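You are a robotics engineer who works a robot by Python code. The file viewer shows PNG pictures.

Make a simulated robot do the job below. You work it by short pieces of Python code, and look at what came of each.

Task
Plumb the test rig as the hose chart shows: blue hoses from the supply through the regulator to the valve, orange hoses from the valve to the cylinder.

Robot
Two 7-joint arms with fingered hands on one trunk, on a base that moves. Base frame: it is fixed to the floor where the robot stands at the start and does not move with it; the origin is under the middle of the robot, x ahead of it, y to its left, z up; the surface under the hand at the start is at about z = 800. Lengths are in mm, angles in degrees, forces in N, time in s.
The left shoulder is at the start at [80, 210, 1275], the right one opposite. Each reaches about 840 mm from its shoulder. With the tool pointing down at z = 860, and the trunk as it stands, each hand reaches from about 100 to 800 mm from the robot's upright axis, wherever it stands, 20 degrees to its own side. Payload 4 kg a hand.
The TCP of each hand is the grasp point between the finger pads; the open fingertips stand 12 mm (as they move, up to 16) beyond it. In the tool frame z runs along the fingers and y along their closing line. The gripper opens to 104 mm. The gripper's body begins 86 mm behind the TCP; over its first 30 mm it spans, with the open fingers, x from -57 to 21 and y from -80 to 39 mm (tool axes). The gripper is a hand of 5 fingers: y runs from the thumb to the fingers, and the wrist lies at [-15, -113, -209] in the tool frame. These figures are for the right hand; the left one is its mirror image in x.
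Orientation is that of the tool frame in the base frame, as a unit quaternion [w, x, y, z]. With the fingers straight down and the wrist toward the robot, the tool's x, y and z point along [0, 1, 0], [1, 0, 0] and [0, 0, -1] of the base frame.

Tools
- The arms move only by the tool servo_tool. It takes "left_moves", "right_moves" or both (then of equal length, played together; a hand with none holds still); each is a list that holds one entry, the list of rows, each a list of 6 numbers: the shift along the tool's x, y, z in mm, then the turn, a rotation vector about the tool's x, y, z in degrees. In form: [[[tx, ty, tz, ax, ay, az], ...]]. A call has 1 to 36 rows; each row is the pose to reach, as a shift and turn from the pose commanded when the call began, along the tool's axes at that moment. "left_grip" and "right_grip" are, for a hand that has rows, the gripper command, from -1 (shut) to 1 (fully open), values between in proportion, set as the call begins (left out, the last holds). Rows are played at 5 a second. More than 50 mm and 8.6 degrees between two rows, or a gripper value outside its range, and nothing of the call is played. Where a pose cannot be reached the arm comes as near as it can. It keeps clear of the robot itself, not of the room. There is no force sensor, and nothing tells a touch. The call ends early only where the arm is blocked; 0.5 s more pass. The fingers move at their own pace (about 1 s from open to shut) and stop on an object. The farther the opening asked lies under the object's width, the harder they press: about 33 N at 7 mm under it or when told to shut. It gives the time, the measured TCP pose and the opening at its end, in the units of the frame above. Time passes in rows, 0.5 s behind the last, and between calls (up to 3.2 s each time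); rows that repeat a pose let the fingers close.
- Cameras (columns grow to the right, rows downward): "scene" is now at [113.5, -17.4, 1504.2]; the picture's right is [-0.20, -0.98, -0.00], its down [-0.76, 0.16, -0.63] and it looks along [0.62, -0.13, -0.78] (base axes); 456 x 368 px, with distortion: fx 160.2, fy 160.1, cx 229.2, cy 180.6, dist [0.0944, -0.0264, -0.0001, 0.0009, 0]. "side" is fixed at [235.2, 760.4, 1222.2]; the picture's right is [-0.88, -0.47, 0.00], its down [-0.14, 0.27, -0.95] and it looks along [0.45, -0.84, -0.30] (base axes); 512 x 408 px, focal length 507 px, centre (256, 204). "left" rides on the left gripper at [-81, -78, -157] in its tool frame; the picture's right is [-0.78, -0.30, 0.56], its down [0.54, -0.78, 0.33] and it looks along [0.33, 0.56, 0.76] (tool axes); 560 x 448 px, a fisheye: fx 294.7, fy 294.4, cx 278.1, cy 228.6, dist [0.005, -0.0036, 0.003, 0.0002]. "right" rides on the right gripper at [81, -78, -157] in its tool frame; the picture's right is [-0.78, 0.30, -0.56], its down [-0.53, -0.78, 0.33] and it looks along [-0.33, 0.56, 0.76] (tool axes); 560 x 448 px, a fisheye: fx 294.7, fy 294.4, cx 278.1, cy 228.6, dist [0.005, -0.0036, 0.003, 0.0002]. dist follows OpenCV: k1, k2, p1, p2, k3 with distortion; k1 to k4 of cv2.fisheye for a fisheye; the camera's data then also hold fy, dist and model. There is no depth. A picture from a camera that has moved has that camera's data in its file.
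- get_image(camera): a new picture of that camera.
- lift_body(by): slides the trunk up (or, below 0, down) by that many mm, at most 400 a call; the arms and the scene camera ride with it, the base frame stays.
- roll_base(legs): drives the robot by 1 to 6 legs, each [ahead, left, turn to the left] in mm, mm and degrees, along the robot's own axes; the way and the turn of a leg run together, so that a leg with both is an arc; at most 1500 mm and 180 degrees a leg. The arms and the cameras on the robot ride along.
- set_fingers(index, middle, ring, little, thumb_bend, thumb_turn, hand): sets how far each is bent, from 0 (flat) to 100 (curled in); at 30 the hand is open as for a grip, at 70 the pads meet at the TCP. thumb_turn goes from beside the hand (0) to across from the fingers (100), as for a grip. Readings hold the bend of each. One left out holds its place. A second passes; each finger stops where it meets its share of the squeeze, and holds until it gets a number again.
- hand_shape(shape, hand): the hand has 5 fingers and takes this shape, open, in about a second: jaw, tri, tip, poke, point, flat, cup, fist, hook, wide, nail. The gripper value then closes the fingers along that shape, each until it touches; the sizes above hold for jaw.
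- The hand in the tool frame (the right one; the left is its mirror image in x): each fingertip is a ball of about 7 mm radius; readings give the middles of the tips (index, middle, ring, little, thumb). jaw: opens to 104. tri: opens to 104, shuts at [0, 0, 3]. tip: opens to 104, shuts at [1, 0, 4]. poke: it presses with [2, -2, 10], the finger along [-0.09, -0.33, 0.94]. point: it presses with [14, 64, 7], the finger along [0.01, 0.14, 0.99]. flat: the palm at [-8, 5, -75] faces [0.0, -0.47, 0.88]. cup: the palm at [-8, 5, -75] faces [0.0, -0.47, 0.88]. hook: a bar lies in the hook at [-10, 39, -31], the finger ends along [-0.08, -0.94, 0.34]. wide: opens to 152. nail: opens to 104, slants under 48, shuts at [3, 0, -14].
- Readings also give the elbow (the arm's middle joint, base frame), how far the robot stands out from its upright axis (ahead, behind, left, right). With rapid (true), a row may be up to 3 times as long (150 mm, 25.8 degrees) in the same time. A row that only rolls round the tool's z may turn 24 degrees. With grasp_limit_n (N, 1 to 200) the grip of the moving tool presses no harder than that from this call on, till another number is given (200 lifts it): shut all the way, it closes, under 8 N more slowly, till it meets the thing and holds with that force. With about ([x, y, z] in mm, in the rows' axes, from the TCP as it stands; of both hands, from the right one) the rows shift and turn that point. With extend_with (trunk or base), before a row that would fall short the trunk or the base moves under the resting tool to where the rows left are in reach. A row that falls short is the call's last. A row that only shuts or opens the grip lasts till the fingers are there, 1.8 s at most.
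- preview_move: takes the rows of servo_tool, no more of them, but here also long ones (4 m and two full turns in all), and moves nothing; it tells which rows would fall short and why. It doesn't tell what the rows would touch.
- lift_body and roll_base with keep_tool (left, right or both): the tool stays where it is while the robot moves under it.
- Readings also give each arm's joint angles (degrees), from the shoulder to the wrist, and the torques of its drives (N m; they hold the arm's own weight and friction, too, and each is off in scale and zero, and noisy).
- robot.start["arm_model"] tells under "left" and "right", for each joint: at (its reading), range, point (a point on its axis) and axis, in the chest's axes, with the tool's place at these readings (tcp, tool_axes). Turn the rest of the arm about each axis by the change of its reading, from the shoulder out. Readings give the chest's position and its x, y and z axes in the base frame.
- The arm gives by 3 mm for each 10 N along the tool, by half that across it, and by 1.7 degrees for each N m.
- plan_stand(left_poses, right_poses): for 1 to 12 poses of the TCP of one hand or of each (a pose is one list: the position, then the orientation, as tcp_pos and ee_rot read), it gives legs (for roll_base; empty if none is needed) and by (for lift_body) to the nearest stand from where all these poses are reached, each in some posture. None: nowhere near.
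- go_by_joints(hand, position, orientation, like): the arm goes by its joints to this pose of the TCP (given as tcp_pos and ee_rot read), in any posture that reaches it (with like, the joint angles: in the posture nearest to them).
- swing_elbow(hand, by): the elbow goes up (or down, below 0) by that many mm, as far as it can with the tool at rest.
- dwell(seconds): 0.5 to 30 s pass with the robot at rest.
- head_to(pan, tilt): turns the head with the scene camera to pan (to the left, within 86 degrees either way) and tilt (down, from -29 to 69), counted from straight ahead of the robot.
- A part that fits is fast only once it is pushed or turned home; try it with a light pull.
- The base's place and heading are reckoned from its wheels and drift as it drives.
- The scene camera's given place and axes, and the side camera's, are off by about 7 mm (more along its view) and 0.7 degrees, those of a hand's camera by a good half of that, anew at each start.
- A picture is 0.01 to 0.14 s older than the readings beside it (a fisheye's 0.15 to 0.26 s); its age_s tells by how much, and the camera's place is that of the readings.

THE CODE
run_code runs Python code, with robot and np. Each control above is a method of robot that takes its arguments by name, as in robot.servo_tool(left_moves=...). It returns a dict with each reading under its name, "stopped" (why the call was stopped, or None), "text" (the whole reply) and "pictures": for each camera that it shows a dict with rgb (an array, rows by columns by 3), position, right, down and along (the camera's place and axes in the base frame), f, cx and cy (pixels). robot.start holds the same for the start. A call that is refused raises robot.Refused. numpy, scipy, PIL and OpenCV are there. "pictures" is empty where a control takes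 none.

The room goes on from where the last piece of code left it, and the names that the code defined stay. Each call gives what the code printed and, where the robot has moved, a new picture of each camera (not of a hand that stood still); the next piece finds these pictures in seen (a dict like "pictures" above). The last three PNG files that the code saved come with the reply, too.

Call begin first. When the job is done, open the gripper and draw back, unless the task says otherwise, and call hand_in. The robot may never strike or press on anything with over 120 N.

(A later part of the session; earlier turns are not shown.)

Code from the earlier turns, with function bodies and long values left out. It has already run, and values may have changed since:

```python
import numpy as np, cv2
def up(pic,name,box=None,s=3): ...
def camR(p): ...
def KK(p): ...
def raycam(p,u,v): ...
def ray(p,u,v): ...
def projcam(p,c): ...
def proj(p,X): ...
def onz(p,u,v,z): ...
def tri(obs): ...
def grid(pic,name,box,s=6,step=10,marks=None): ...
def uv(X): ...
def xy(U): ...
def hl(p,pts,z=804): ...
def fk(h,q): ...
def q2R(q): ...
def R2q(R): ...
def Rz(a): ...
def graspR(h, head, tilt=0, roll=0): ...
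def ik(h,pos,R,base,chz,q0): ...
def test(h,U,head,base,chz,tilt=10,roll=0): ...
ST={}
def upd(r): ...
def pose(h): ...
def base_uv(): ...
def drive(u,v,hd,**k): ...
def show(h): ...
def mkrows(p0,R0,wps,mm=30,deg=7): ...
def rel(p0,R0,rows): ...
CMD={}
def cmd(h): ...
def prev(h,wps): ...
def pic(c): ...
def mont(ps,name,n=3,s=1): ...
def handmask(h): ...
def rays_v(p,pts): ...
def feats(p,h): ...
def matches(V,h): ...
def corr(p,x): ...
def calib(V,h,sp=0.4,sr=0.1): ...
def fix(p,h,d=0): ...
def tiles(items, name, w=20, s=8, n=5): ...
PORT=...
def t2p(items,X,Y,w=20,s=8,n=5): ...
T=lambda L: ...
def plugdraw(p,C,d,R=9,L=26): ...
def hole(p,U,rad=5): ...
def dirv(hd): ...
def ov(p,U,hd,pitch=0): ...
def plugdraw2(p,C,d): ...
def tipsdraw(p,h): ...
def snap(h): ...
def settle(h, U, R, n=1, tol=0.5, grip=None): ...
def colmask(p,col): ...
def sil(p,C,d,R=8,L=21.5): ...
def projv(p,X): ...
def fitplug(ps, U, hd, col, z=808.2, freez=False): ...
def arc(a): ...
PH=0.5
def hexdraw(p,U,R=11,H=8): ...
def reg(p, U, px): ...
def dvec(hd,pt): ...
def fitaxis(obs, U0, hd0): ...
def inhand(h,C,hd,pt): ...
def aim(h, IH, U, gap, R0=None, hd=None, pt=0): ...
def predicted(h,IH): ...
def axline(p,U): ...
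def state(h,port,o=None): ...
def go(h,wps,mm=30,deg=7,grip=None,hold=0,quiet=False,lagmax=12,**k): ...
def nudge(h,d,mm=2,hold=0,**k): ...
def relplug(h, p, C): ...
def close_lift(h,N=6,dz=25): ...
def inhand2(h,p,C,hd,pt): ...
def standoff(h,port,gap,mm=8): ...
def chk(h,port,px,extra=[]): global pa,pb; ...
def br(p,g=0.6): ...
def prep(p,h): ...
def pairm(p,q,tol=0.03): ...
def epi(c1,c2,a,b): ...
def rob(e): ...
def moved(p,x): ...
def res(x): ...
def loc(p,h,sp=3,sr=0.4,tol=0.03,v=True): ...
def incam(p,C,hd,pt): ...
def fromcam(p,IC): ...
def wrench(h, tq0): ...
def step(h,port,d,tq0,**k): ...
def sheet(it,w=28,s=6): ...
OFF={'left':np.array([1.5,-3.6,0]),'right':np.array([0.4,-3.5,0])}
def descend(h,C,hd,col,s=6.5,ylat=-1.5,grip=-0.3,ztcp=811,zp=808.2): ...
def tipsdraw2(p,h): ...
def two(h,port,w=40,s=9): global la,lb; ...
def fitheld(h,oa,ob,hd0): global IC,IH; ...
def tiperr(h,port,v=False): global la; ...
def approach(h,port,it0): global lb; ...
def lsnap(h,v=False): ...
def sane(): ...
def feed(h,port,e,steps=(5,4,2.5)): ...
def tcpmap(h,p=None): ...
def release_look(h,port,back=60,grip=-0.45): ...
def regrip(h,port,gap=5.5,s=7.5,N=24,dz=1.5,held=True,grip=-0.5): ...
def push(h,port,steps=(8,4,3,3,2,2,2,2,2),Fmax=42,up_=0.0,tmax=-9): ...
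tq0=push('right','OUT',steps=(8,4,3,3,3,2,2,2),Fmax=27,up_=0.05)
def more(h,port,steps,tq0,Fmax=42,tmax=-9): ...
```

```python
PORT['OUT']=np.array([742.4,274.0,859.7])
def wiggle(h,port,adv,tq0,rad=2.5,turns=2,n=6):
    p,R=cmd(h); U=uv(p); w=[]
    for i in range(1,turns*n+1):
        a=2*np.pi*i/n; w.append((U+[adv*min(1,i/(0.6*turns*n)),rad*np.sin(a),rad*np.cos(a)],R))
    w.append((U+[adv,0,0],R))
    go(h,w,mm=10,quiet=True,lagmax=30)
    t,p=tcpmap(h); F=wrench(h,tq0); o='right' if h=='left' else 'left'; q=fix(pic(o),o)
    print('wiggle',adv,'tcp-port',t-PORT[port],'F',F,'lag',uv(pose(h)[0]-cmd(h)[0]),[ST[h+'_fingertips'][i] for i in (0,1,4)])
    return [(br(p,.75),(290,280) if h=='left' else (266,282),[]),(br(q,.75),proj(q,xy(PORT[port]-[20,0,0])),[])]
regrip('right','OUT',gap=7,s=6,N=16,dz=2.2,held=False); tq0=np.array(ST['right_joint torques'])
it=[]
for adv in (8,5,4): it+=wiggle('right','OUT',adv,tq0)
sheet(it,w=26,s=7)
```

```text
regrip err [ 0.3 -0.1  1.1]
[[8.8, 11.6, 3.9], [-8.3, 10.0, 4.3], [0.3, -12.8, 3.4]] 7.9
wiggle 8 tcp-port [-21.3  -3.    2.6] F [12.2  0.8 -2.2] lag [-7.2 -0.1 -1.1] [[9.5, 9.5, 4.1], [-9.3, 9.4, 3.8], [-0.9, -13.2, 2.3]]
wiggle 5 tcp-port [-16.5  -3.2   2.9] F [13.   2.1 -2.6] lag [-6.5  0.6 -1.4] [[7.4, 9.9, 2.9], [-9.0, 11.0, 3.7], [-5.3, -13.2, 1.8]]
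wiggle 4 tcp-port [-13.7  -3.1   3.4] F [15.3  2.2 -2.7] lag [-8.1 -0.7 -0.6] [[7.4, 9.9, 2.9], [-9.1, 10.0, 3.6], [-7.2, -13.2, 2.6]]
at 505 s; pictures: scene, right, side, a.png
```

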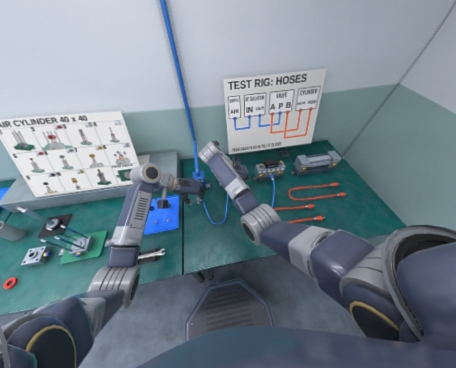

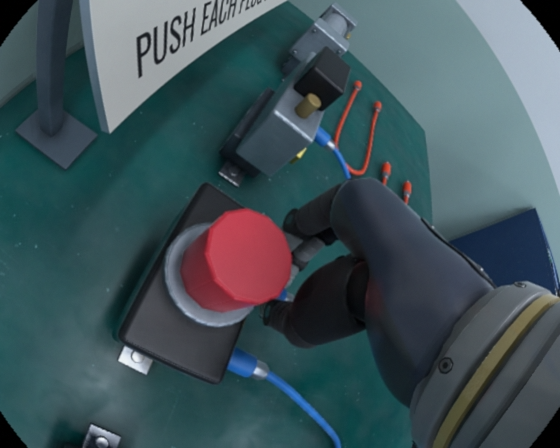

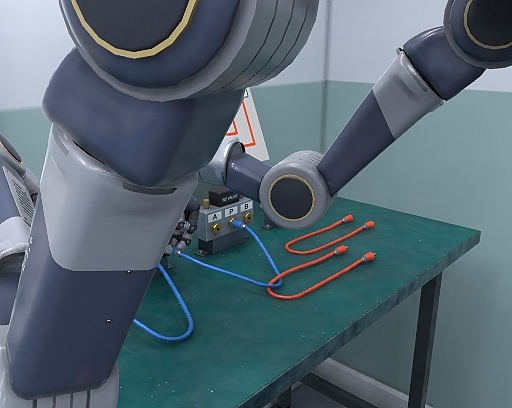

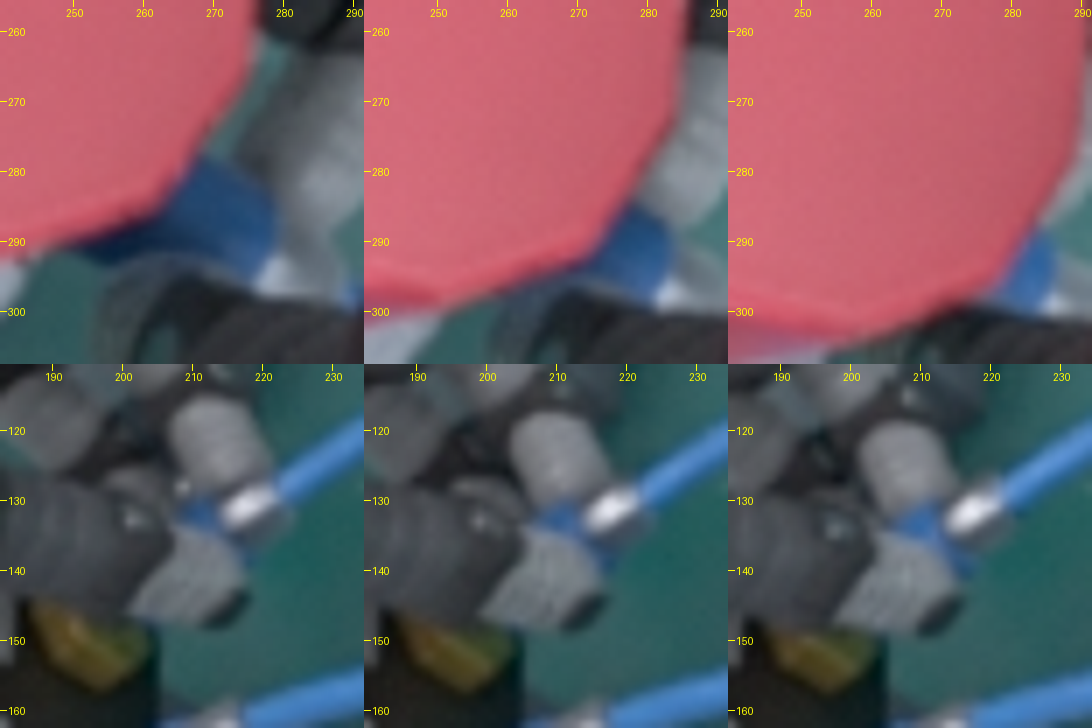

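```python
def regrip(h,port,gap=5.5,s=7.5,N=24,dz=1.5,held=True,grip=-0.5,yaw=9,dy=1.5):
    sg=1 if h=='left' else -1
    if held:
        lag=uv(pose(h)[0]-cmd(h)[0]); nudge(h,[min(lag[0],0)-2,0,0],mm=4); nudge(h,[0,0,0],hold=3,grip=grip)
    want=PORT[port]+np.array([-gap-11-s,dy*sg,dz]); t,p=tcpmap(h); R=graspR(h,PH+sg*yaw)
    go(h,[(uv(cmd(h)[0])+want-t,R)],mm=6,deg=4,quiet=True); t,p=tcpmap(h); print('regrip err',t-want)
    if np.abs(t-want).max()>1.3: nudge(h,(want-t)*0.6); t,p=tcpmap(h); print('regrip err',t-want)
    nudge(h,[0,0,0],hold=5,grip=-1,grasp_limit_n=N); upd(robot.dwell(seconds=0.5)); print([ST[h+'_fingertips'][i] for i in (0,1,4)],ST[h+'_opening'])
    return p
def more(h,port,steps,tq0,Fmax=42,tmax=-9):
    o='right' if h=='left' else 'left'; it=[]; q0=lsnap(o); Cin=PORT[port]-11*dirv(PH)
    for d in steps:
        nudge(h,d,mm=3); t,p=tcpmap(h); F=wrench(h,tq0); q=dict(q0); q['rgb']=pic(o)['rgb']
        print('d',d,'tcp-port',t-PORT[port],'F',F,'lag',uv(pose(h)[0]-cmd(h)[0]),[ST[h+'_fingertips'][i] for i in (0,1,4)])
        it+=[(br(p,.75),(285,282) if h=='left' else (272,285),[axline(p,PORT[port])]),(br(q,.75),proj(q,xy(PORT[port]-[26,0,0])),[axline(q,PORT[port])]+ov(q,Cin,PH)[3:])]
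        if F[0]>Fmax or ST[h+'_opening']<2 or (t-PORT[port])[0]>tmax: print('limit'); break
    sheet(it[-10:],w=22,s=7)
regrip('right','OUT',gap=6.5,s=7,N=22,dz=1.8); tq0=np.array(ST['right_joint torques'])
more('right','OUT',[[3,0,0],[5,0.5,0.3],[4,0.5,0.2],[3,0.5,0.2],[3,0,0]],tq0,Fmax=30,tmax=-13)
```

```text
regrip err [-0.3  0.5  1.2]
[[7.4, 11.8, 2.9], [-9.9, 12.5, 3.1], [-1.2, -11.9, 1.9]] 10.4
d [3, 0, 0] tcp-port [-23.6  -1.    1.9] F [ 4.3 -0.  -0.3] lag [-1.8  1.  -0.5] [[7.4, 11.8, 2.9], [-9.9, 12.5, 3.1], [-1.2, -11.9, 1.9]]
d [5, 0.5, 0.3] tcp-port [-22.1  -0.9   1.8] F [12.9  1.4 -0.2] lag [-6.2 -0.1 -0.8] [[7.4, 11.8, 2.9], [-9.5, 12.7, 3.8], [-2.0, -11.0, 2.1]]
d [4, 0.5, 0.2] tcp-port [-19.2  -0.9   1.2] F [16.6  1.6  0.2] lag [-8.4  0.7 -2.2] [[7.7, 10.6, 3.0], [-10.3, 12.4, 3.4], [-2.0, -11.0, 2.1]]
d [3, 0.5, 0.2] tcp-port [-17.3  -1.1   1.4] F [20.9  3.7  0. ] lag [-8.6 -0.5 -2.1] [[8.9, 11.0, 4.2], [-7.5, 12.9, 4.6], [-5.5, -11.0, 1.1]]
d [3, 0, 0] tcp-port [-17.3  -1.4   1.8] F [23.   3.6  0.4] lag [-11.1  -0.8  -2.1] [[9.7, 9.4, 3.7], [-7.5, 12.9, 4.6], [-5.6, -11.4, 0.9]]
at 518 s; pictures: scene, right, side, a.png
```

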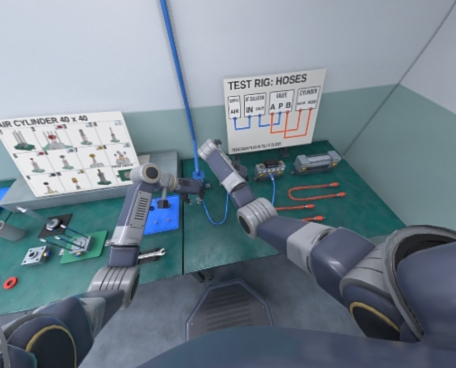

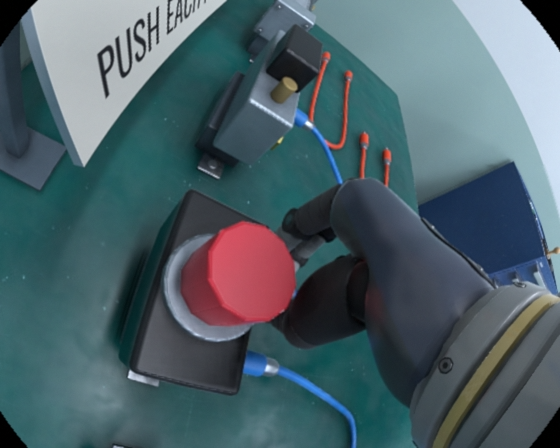

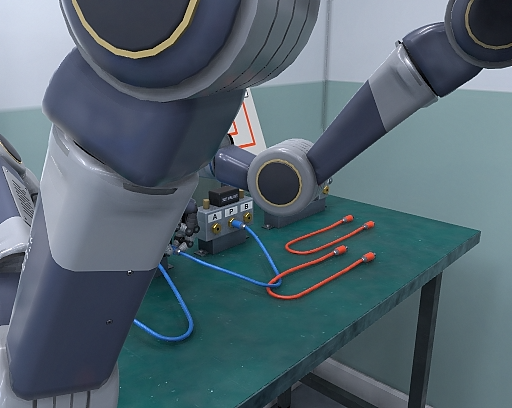

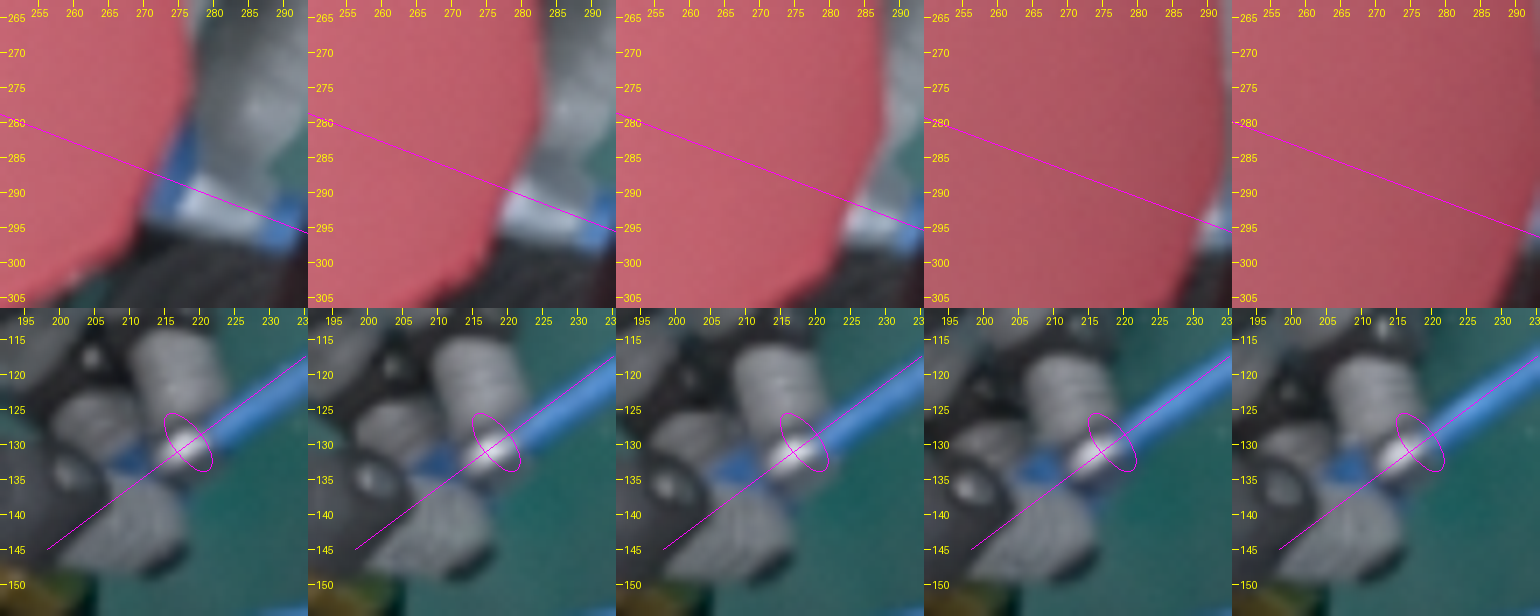

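```python
more('right','OUT',[[2,-0.5,0.2],[2,-0.5,0],[2,0,0]],tq0,Fmax=33,tmax=-11)
```

```text
d [2, -0.5, 0.2] tcp-port [-16.3  -1.3   1.8] F [25.4  4.2  0.2] lag [-12.1  -0.7  -2.3] [[9.7, 9.4, 3.7], [-7.5, 12.9, 4.6], [-6.0, -10.4, 0.3]]
d [2, -0.5, 0] tcp-port [-11.8  -1.8   2.3] F [21.4  3.4  0.9] lag [-10.    0.9  -2.6] [[9.7, 9.4, 3.7], [-7.9, 13.7, 4.0], [-10.3, -9.7, 0.4]]
d [2, 0, 0] tcp-port [-10.7  -1.6   1.5] F [23.9  3.2  0.5] lag [-11.5   0.9  -2.7] [[8.1, 10.4, 4.3], [-7.9, 13.7, 4.0], [-10.3, -9.7, 0.4]]
limit
at 522 s; pictures: scene, right, side, a.png
```

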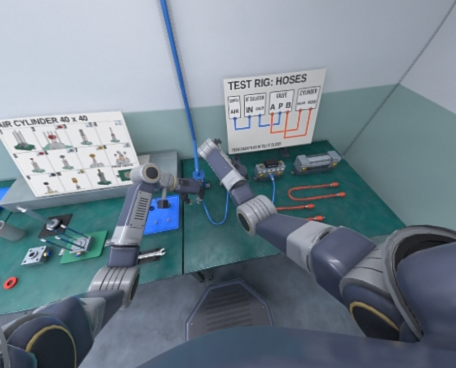

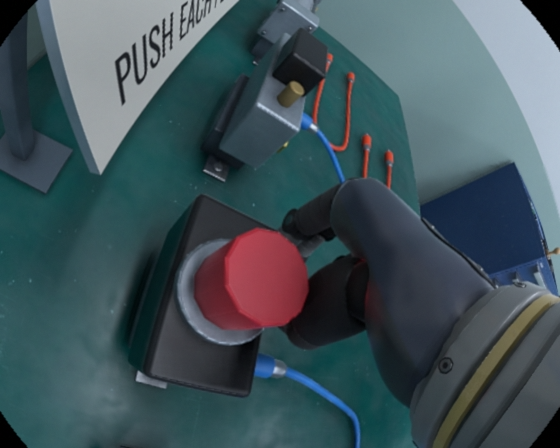

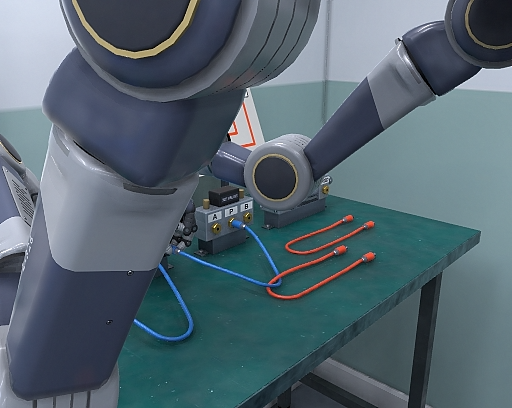

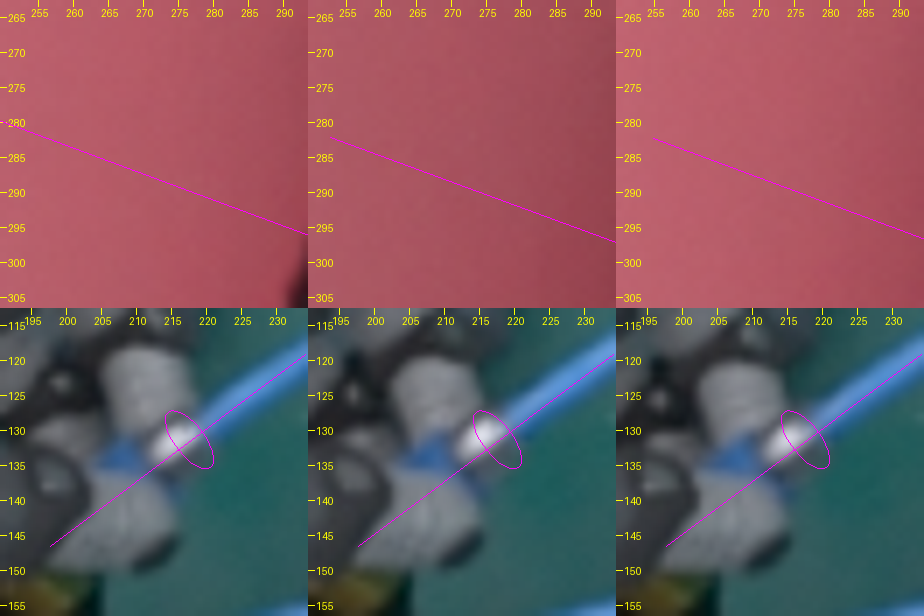

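```python
p=release_look('right','OUT',66)
```

```text
loc right: inliers 121/258 shift [-0.8  1.4 -0.8] rot [0.1, 0.08, 0.02] sd [0.1 0.2 0.1]
at 528 s; pictures: scene, right, side, a.png
```

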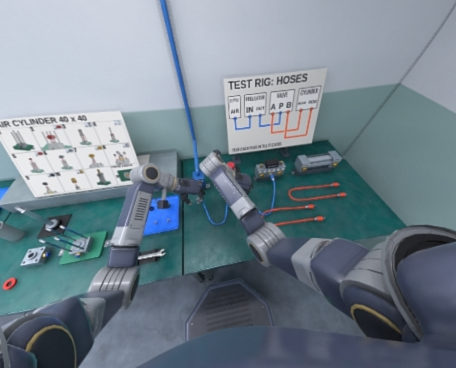

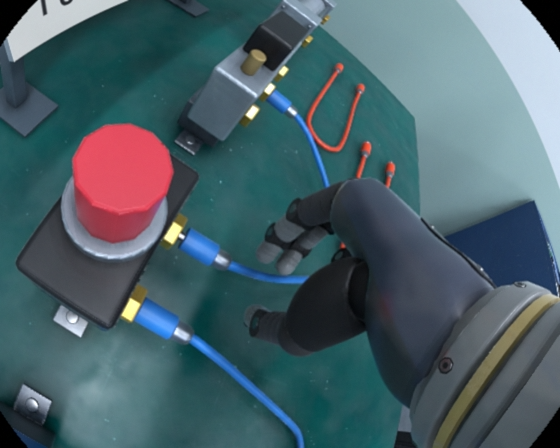

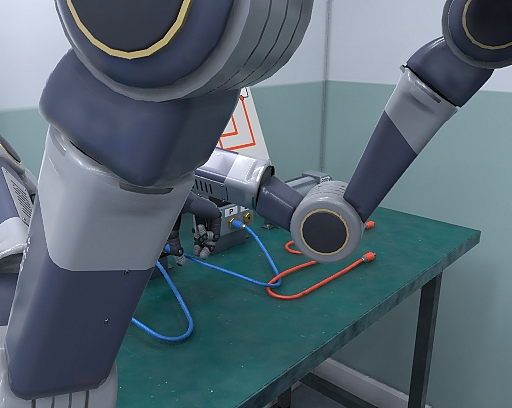

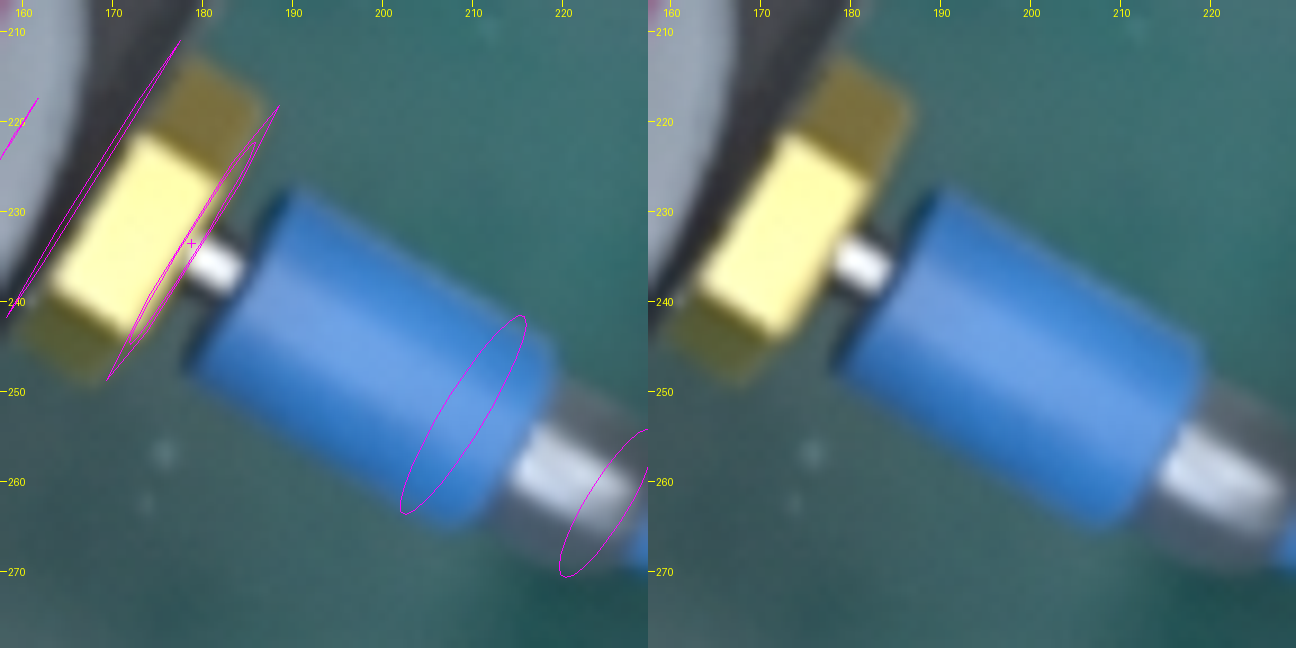

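```python
h='right'
nudge(h,[0,0,45],mm=15)
upd(robot.hand_shape(shape='tip',hand=h)); nudge(h,[0,0,0],hold=3,grip=-0.5)
go(h,[(PORT['OUT']+[-33,0,45]-OFF[h],graspR(h,-4))],mm=15,quiet=True)
regrip(h,'OUT',gap=4.3,s=16.5,N=22,dz=2.5,held=False,yaw=4,dy=1.0); tq0=np.array(ST['right_joint torques'])
more(h,'OUT',[[3,0,0],[5,0,0.3],[4,0,0.2],[3,0,0.2],[3,0,0]],tq0,Fmax=30,tmax=-15)
```

```text
regrip err [ 1.1 -0.9 -0.8]
[[1.5, 9.6, 3.8], [-8.7, -2.4, -58.7], [-0.7, -12.1, 1.9]] 9.5
d [3, 0, 0] tcp-port [-30.1  -1.6   1.2] F [ 4.3 -0.7  0.5] lag [-3.4  2.  -1.2] [[1.5, 9.6, 3.8], [-7.9, -3.3, -59.0], [-0.7, -10.8, 1.8]]
d [5, 0, 0.3] tcp-port [-28.   -2.    0.9] F [11.5 -0.1 -0.1] lag [-6.6  1.1 -0.9] [[1.5, 9.6, 3.8], [-7.9, -3.3, -59.0], [-2.5, -10.4, 2.5]]
d [4, 0, 0.2] tcp-port [-25.   -1.2   1.5] F [13.1  0.2  0.9] lag [-7.4  1.5 -2.3] [[1.5, 9.6, 3.8], [-7.9, -3.3, -59.0], [-2.5, -10.4, 2.5]]
d [3, 0, 0.2] tcp-port [-24.7  -1.2   1. ] F [17.6 -0.3  0. ] lag [-8.3  0.9 -1.2] [[1.5, 9.6, 3.8], [-8.1, -2.8, -57.9], [-4.2, -9.4, 1.7]]
d [3, 0, 0] tcp-port [-24.2  -1.1   1.5] F [21.9  0.7  0.5] lag [-10.9   1.   -1.3] [[1.2, 10.5, 4.6], [-8.1, -2.8, -57.9], [-4.2, -9.4, 1.7]]
at 546 s; pictures: scene, right, side, a.png
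```

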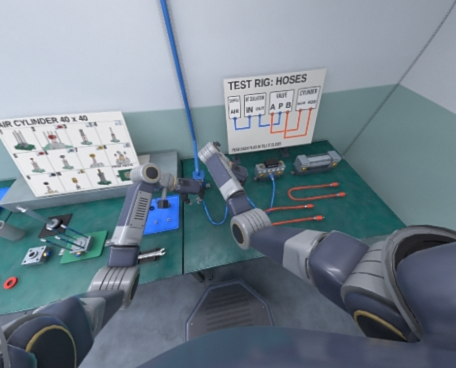

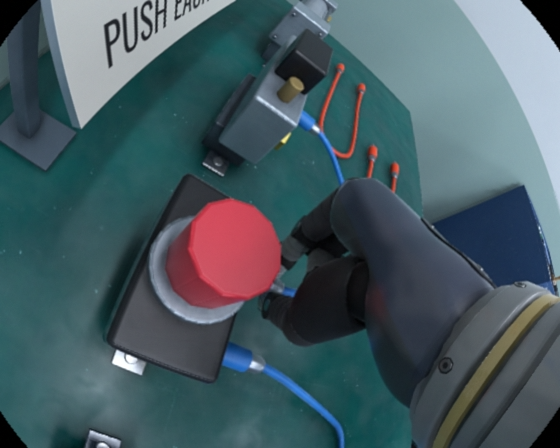

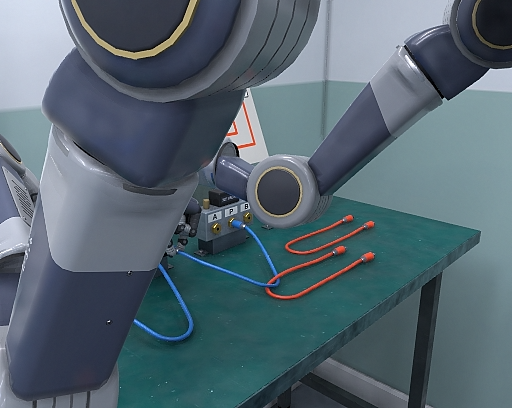

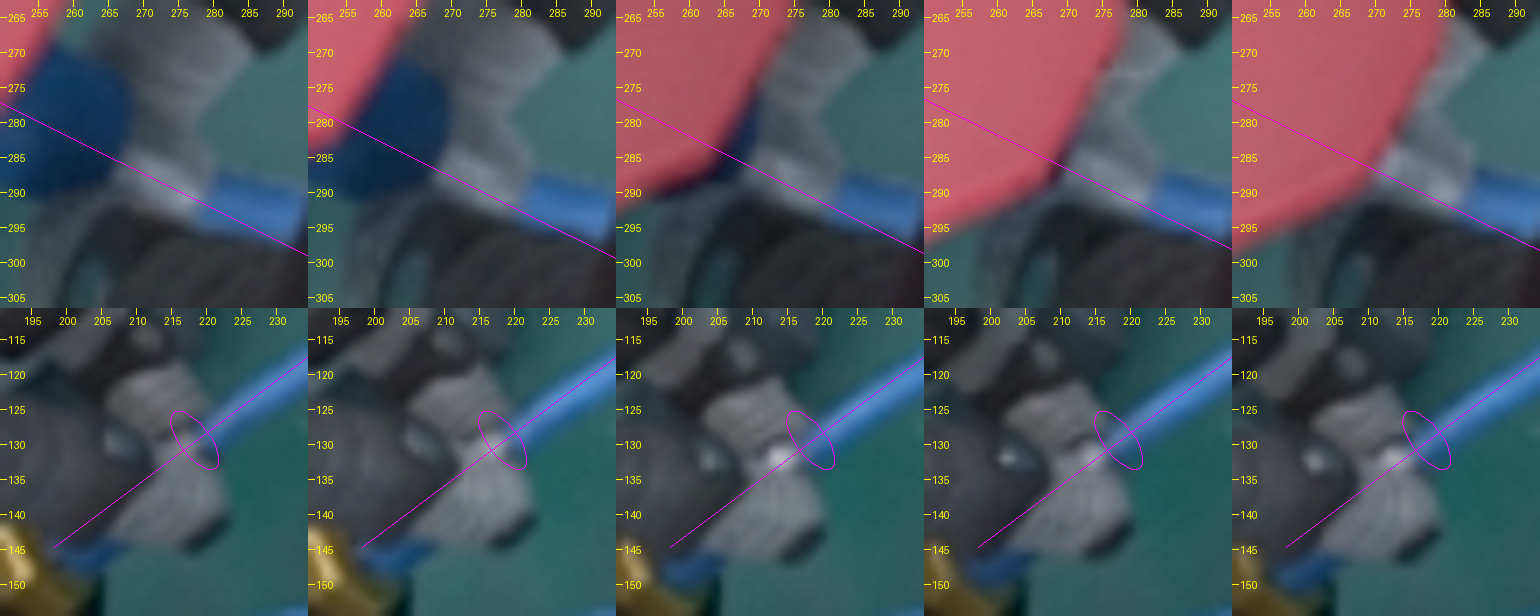

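```python
p=release_look('right','OUT',66)
```

```text
loc right: inliers 127/248 shift [-0.8  0.4  0.5] rot [0.09, 0.05, 0.09] sd [0.1 0.2 0.1]
at 553 s; pictures: scene, right, side, a.png
```

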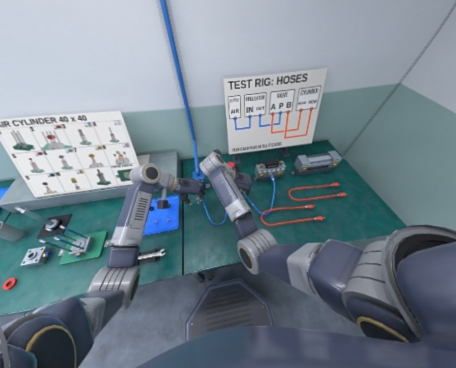

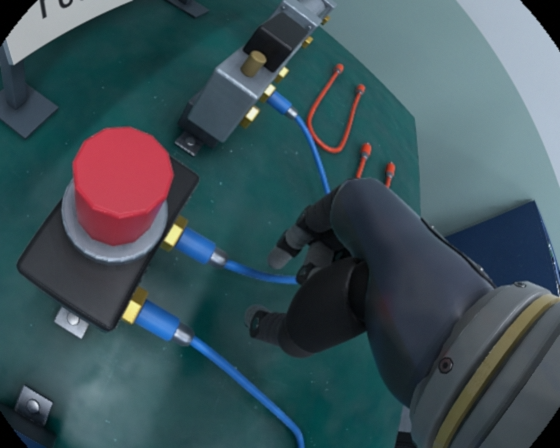

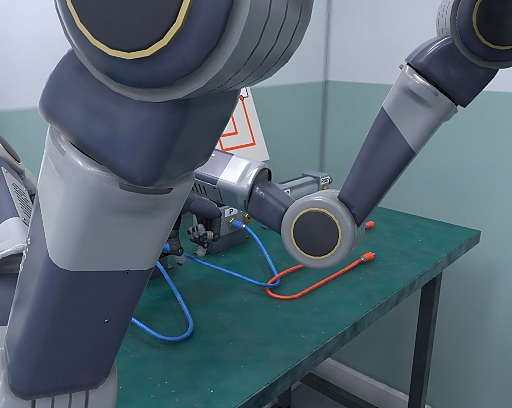

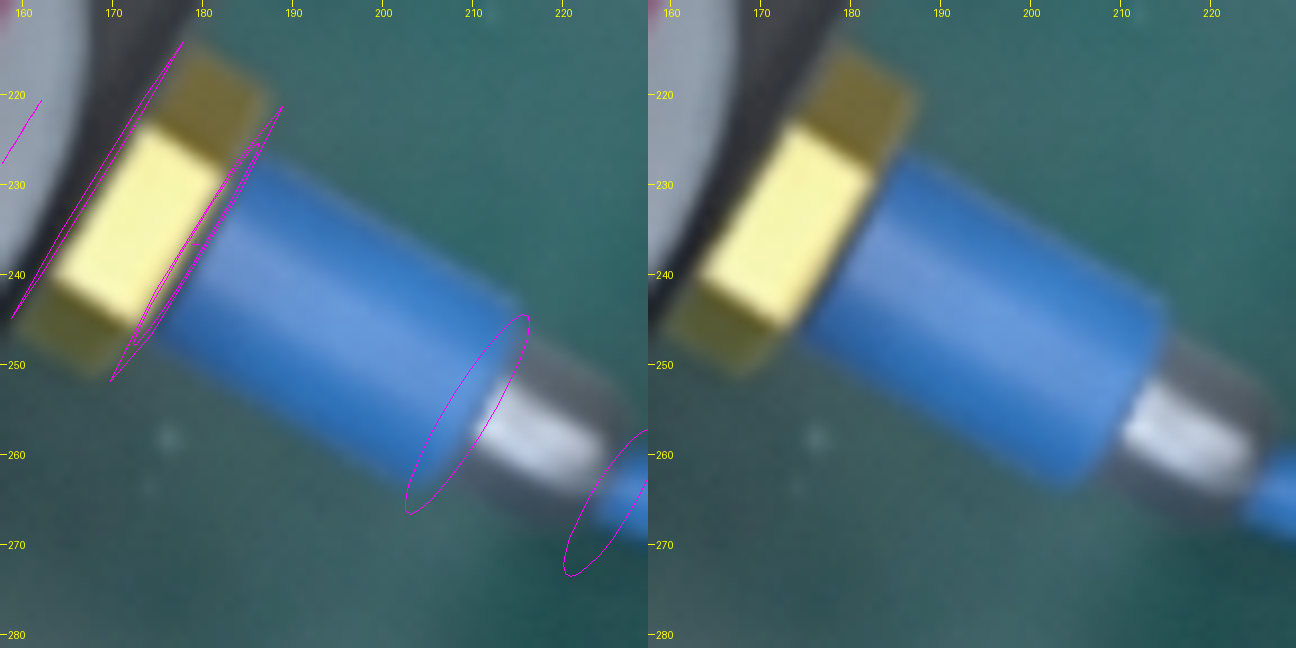

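```python
go('left',[([640,500,930],graspR('left',-170)),([590,610,950],graspR('left',-100))],quiet=True)
nudge('right',[0,0,55],mm=15)
go('right',[([590,230,950],graspR('right',90))])
upd(robot.hand_shape(shape='tri',hand='right')); nudge('right',[0,0,0],hold=2,grip=-0.65)
r=drive(178,-135,0); CMD.clear(); show('left'); show('right'); print(ST['stands out'])
for h in ('left','right'):
    p=snap(h); q=loc(p,h,sp=10,sr=1,tol=0.06); OFF[h]=uv(q['position']-p['position']); 
    if h=='left': pl=q
    else: pr=q
```

```text
right uv [587.5 232.3 949.8] head 90.1 pitch 0.3 roll 0.0 open 28.7 q [-30.   9.  26. 124.  -5. -94.  -0.] elbow [262. 219. 944.]
   lag [-2.5  2.3 -0.2] [ 0.2 -0.1  0.1]
base [ 179.1 -135.     0. ]
left uv [607.7  68.  951.3] head -99.9 pitch 0.0 roll 0.3 open 17.4 q [ 29.   9. -23. 123.  12. -95.  -9.] elbow [285.  96. 946.]
right uv [ 607.4 -310.4  949.6] head 89.9 pitch 0.3 roll 0.0 open 18.0 q [-30.   9.  26. 124.  -5. -95.   0.] elbow [ 279. -326.  945.]
[483.0, 270.0, 297.0, 299.0]
  loc left: inliers 861/1218 shift [ 1.8 -1.3  2.7] rot [-0.27, 0.23, -0.06] sd [0.1 0.1 0.1]
  loc right: inliers 128/250 shift [ 3.8 -0.3 -0.1] rot [-0.44, 0.08, -0.39] sd [0.3 0.3 0.2]
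at 568 s; pictures: scene, right, left, side
```

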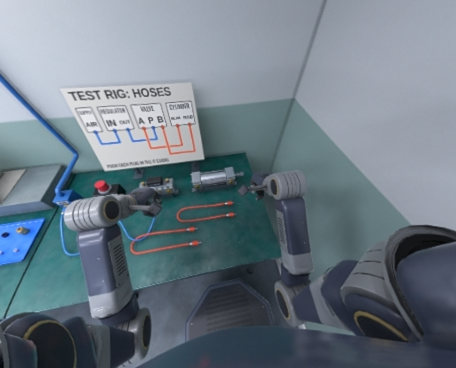

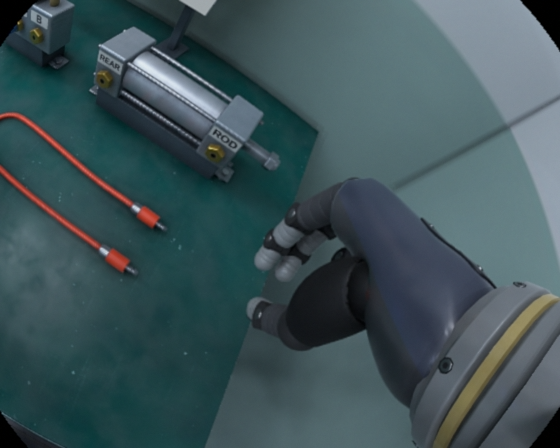

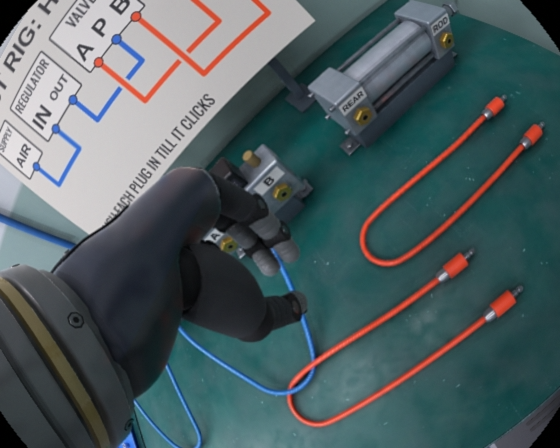

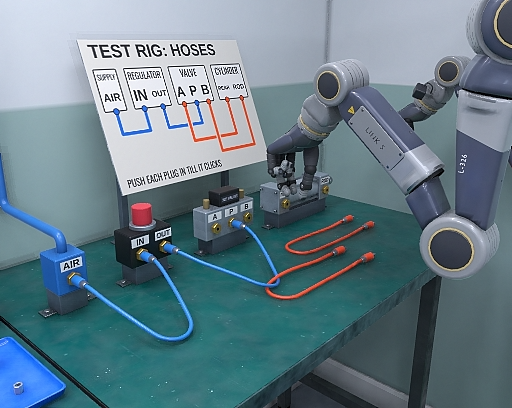

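```python
OFF['left']=np.array([1.5,-1.0,1.0]); OFF['right']=np.array([2.5,-0.5,-1.0])
O={}
for n_,(p,px,hd) in {'e':(pl,(456,265),-75),'f':(pl,(504,302),-80),'g':(pr,(148,216),-90),'h':(pr,(118,260),-90)}.items():
    O[n_]=fitplug([p],uv(onz(p,*px,808)),hd,'orange'); print(n_,O[n_])
tiles([(p,proj(p,xy(O[n_][0])),ov(p,*O[n_])) for n_,p in (('e',pl),('f',pl),('g',pr),('h',pr))],'a.png',w=30,s=6,n=4)
Ce,he,p0=descend('left',*O['e'],'orange',s=5.5,ylat=-1.5,grip=-0.4,ztcp=809)
```

```text
e (array([571.1, -36. , 808.2]), np.float64(-93.55349841540117))
f (array([510.6, -47.7, 808.2]), np.float64(-93.72144760169071))
g (array([ 667. , -212.8,  808.2]), np.float64(-93.86854135822156))
h (array([ 607.3, -209.8,  808.2]), np.float64(-92.74448504916074))
  loc left: inliers 833/1050 shift [-1.5 -0.7 -0.5] rot [-0.04, -0.04, -0.0] sd [0.2 0.2 0.1]
above [571.1 -34.7 808.2] -92.88852779021019 err [ 0.8  1.7 21.1]
down [571.2 -34.7 808.2] -93.45214542918845 in tool [-6.4 -2.5  5.8]
left uv [573.5 -28.6 811. ] head -93.2 pitch 0.1 roll -0.1 open 32.3 q [ 17. -14. -32. 110. -14. -62.  11.] elbow [174.  60. 959.]
at 573 s; pictures: scene, left, side, a.png
```

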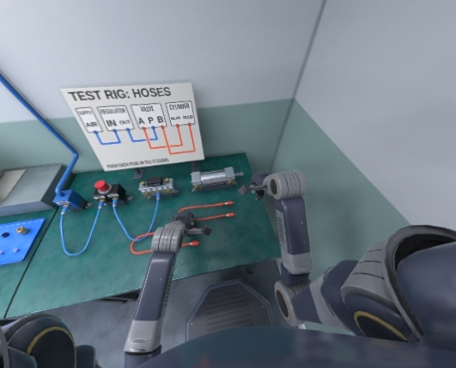

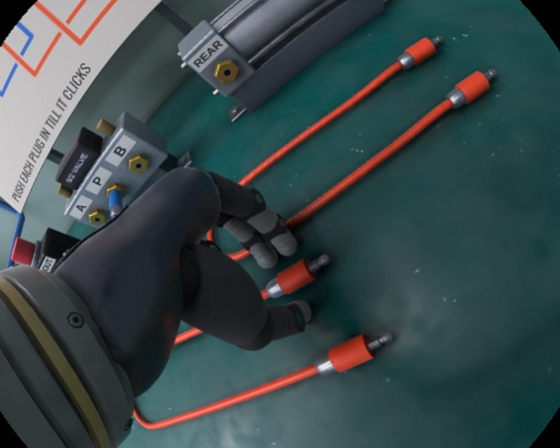

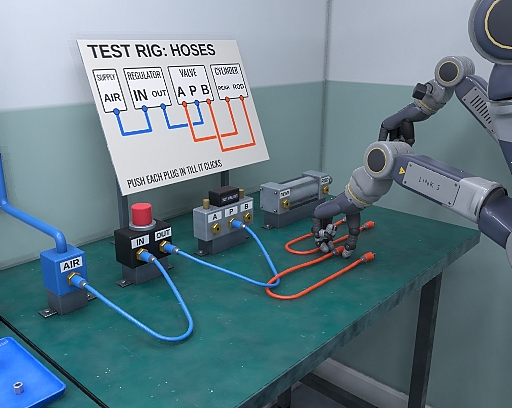

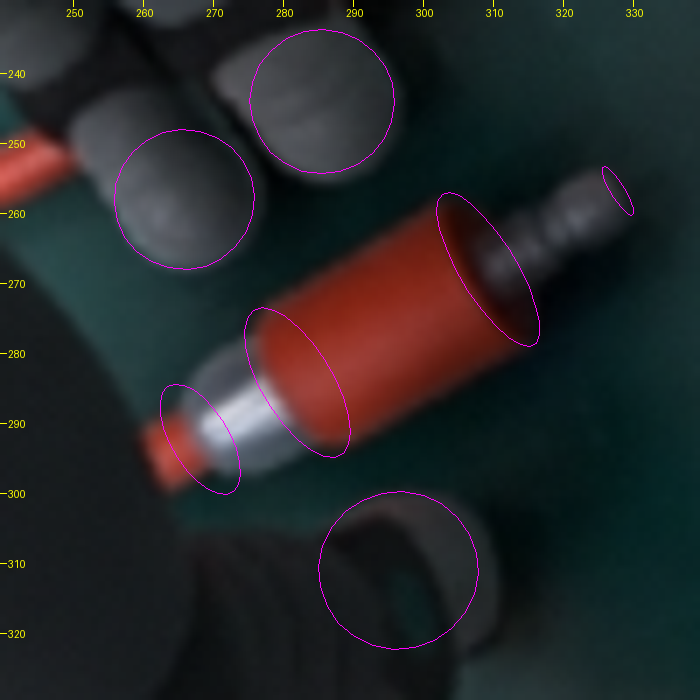

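```python
close_lift('left',N=10)
it=[];V=[]
for U,hd in [([620,5,875],-65),([655,80,895],-30),([664,142,864],-10)]:
    go('left',[(U,graspR('left',hd))],mm=10,deg=4,quiet=True); q=snap('left'); it.append((q,(297,278),[])); V.append(pic('side')); print([ST['left_fingertips'][i] for i in (0,1,4)],ST['left_opening'])
    if ST['left_opening']<2.5: break
mont(V,'b.png'); tiles(it,'c.png',w=40,s=6)
```

```text
[[-8.1, 10.4, 4.3], [9.6, 8.5, 3.7], [0.3, -15.3, 3.4]] 10.2
[[-8.1, 10.4, 4.3], [9.6, 8.5, 3.7], [0.3, -15.3, 3.4]] 10.1
[[-8.1, 10.4, 4.3], [9.6, 8.5, 3.7], [0.3, -15.3, 3.4]] 10.0
[[-7.4, 9.5, 3.3], [8.4, 8.4, 3.8], [0.8, -15.1, 2.1]] 9.9
[[-8.9, 9.9, 3.8], [8.4, 8.4, 3.8], [-1.6, -15.1, 2.6]] 9.8
at 585 s; pictures: scene, left, side, a.png, b.png, c.png
```

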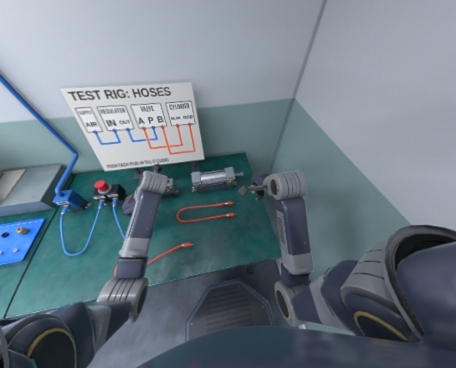

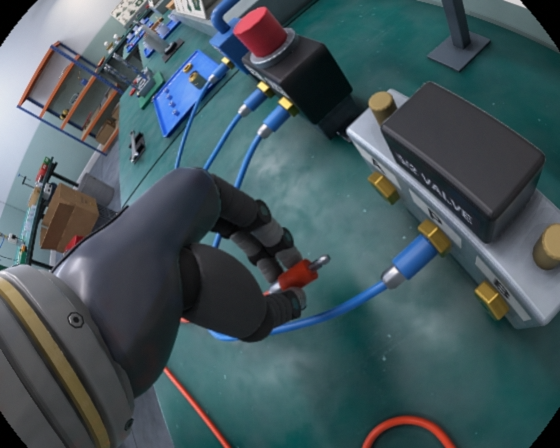

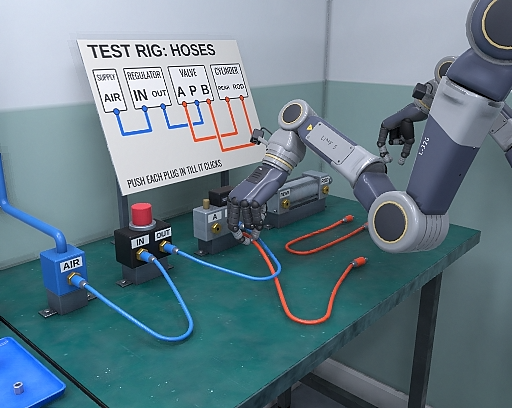

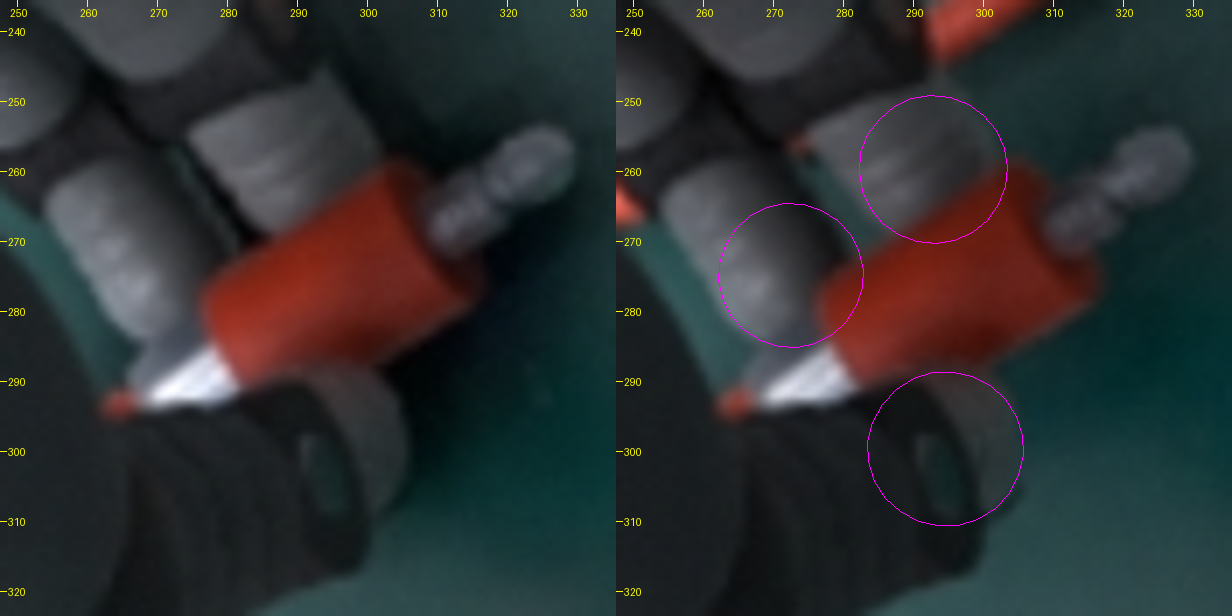

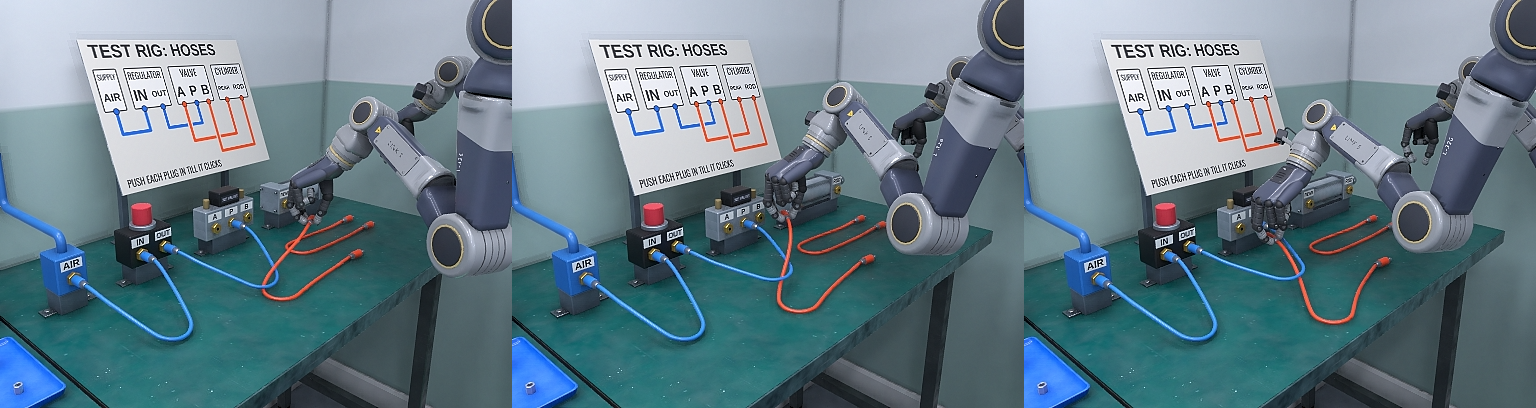

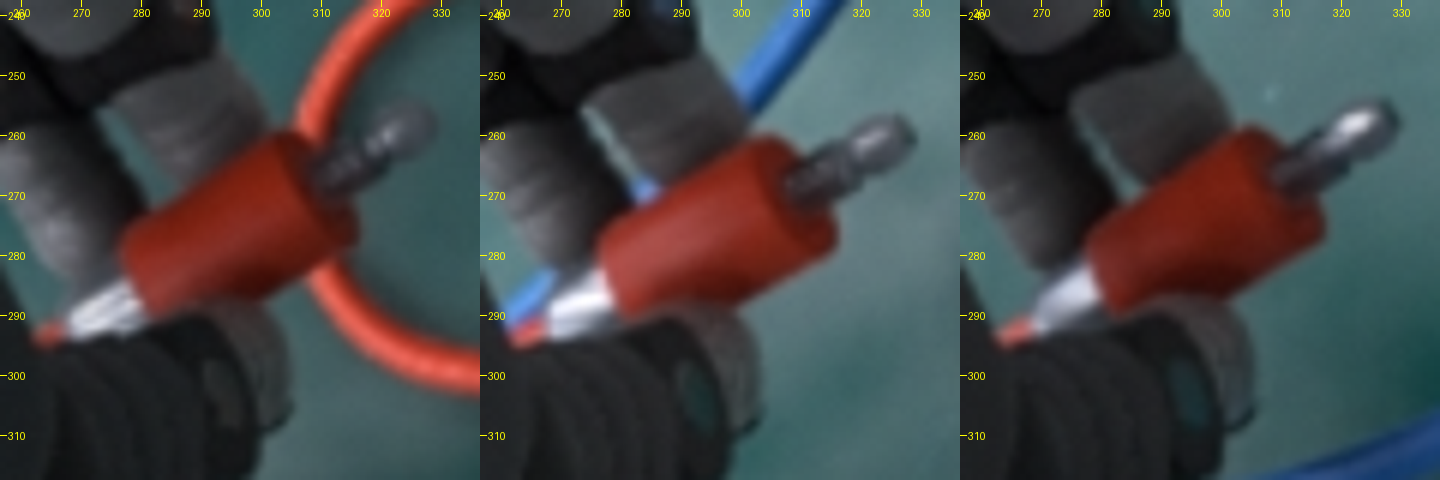

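```python
prev('right',[([630,-150,930],graspR('right',150)),([650,-50,850],graspR('right',170))])
go('right',[([630,-150,930],graspR('right',150)),([650,-50,850],graspR('right',170))],mm=25)
two('left','A')
```

```text
every row is in reach
right fingertips at the last pose, as now bent (base frame): [[612.0, -200.0, 847.0], [628.0, -208.0, 847.0], [632.0, -235.0, 907.0], [642.0, -241.0, 913.0], [605.0, -234.0, 848.0]]
right uv [647.5 -48.3 850.3] head 169.9 pitch 0.1 roll 0.2 open 18.0 q [-34.  30.  14.  73.  25. -82. -58.] elbow [ 370. -267.  977.]
   lag [-2.5  1.7  0.3] [ 0.2 -0.1 -0.1]
  loc left: inliers 421/575 shift [-1.7  0.1 -0.2] rot [-0.13, -0.05, 0.02] sd [0.1 0.1 0.1]
  loc right: inliers 636/811 shift [ 0.1  0.2 -1.3] rot [0.15, 0.11, -0.11] sd [0.1 0.2 0.1]
[[-8.8, 10.3, 3.9], [9.7, 8.8, 4.0], [-0.7, -13.9, 2.7]] 9.8
at 589 s; pictures: scene, right, side, a.png
```

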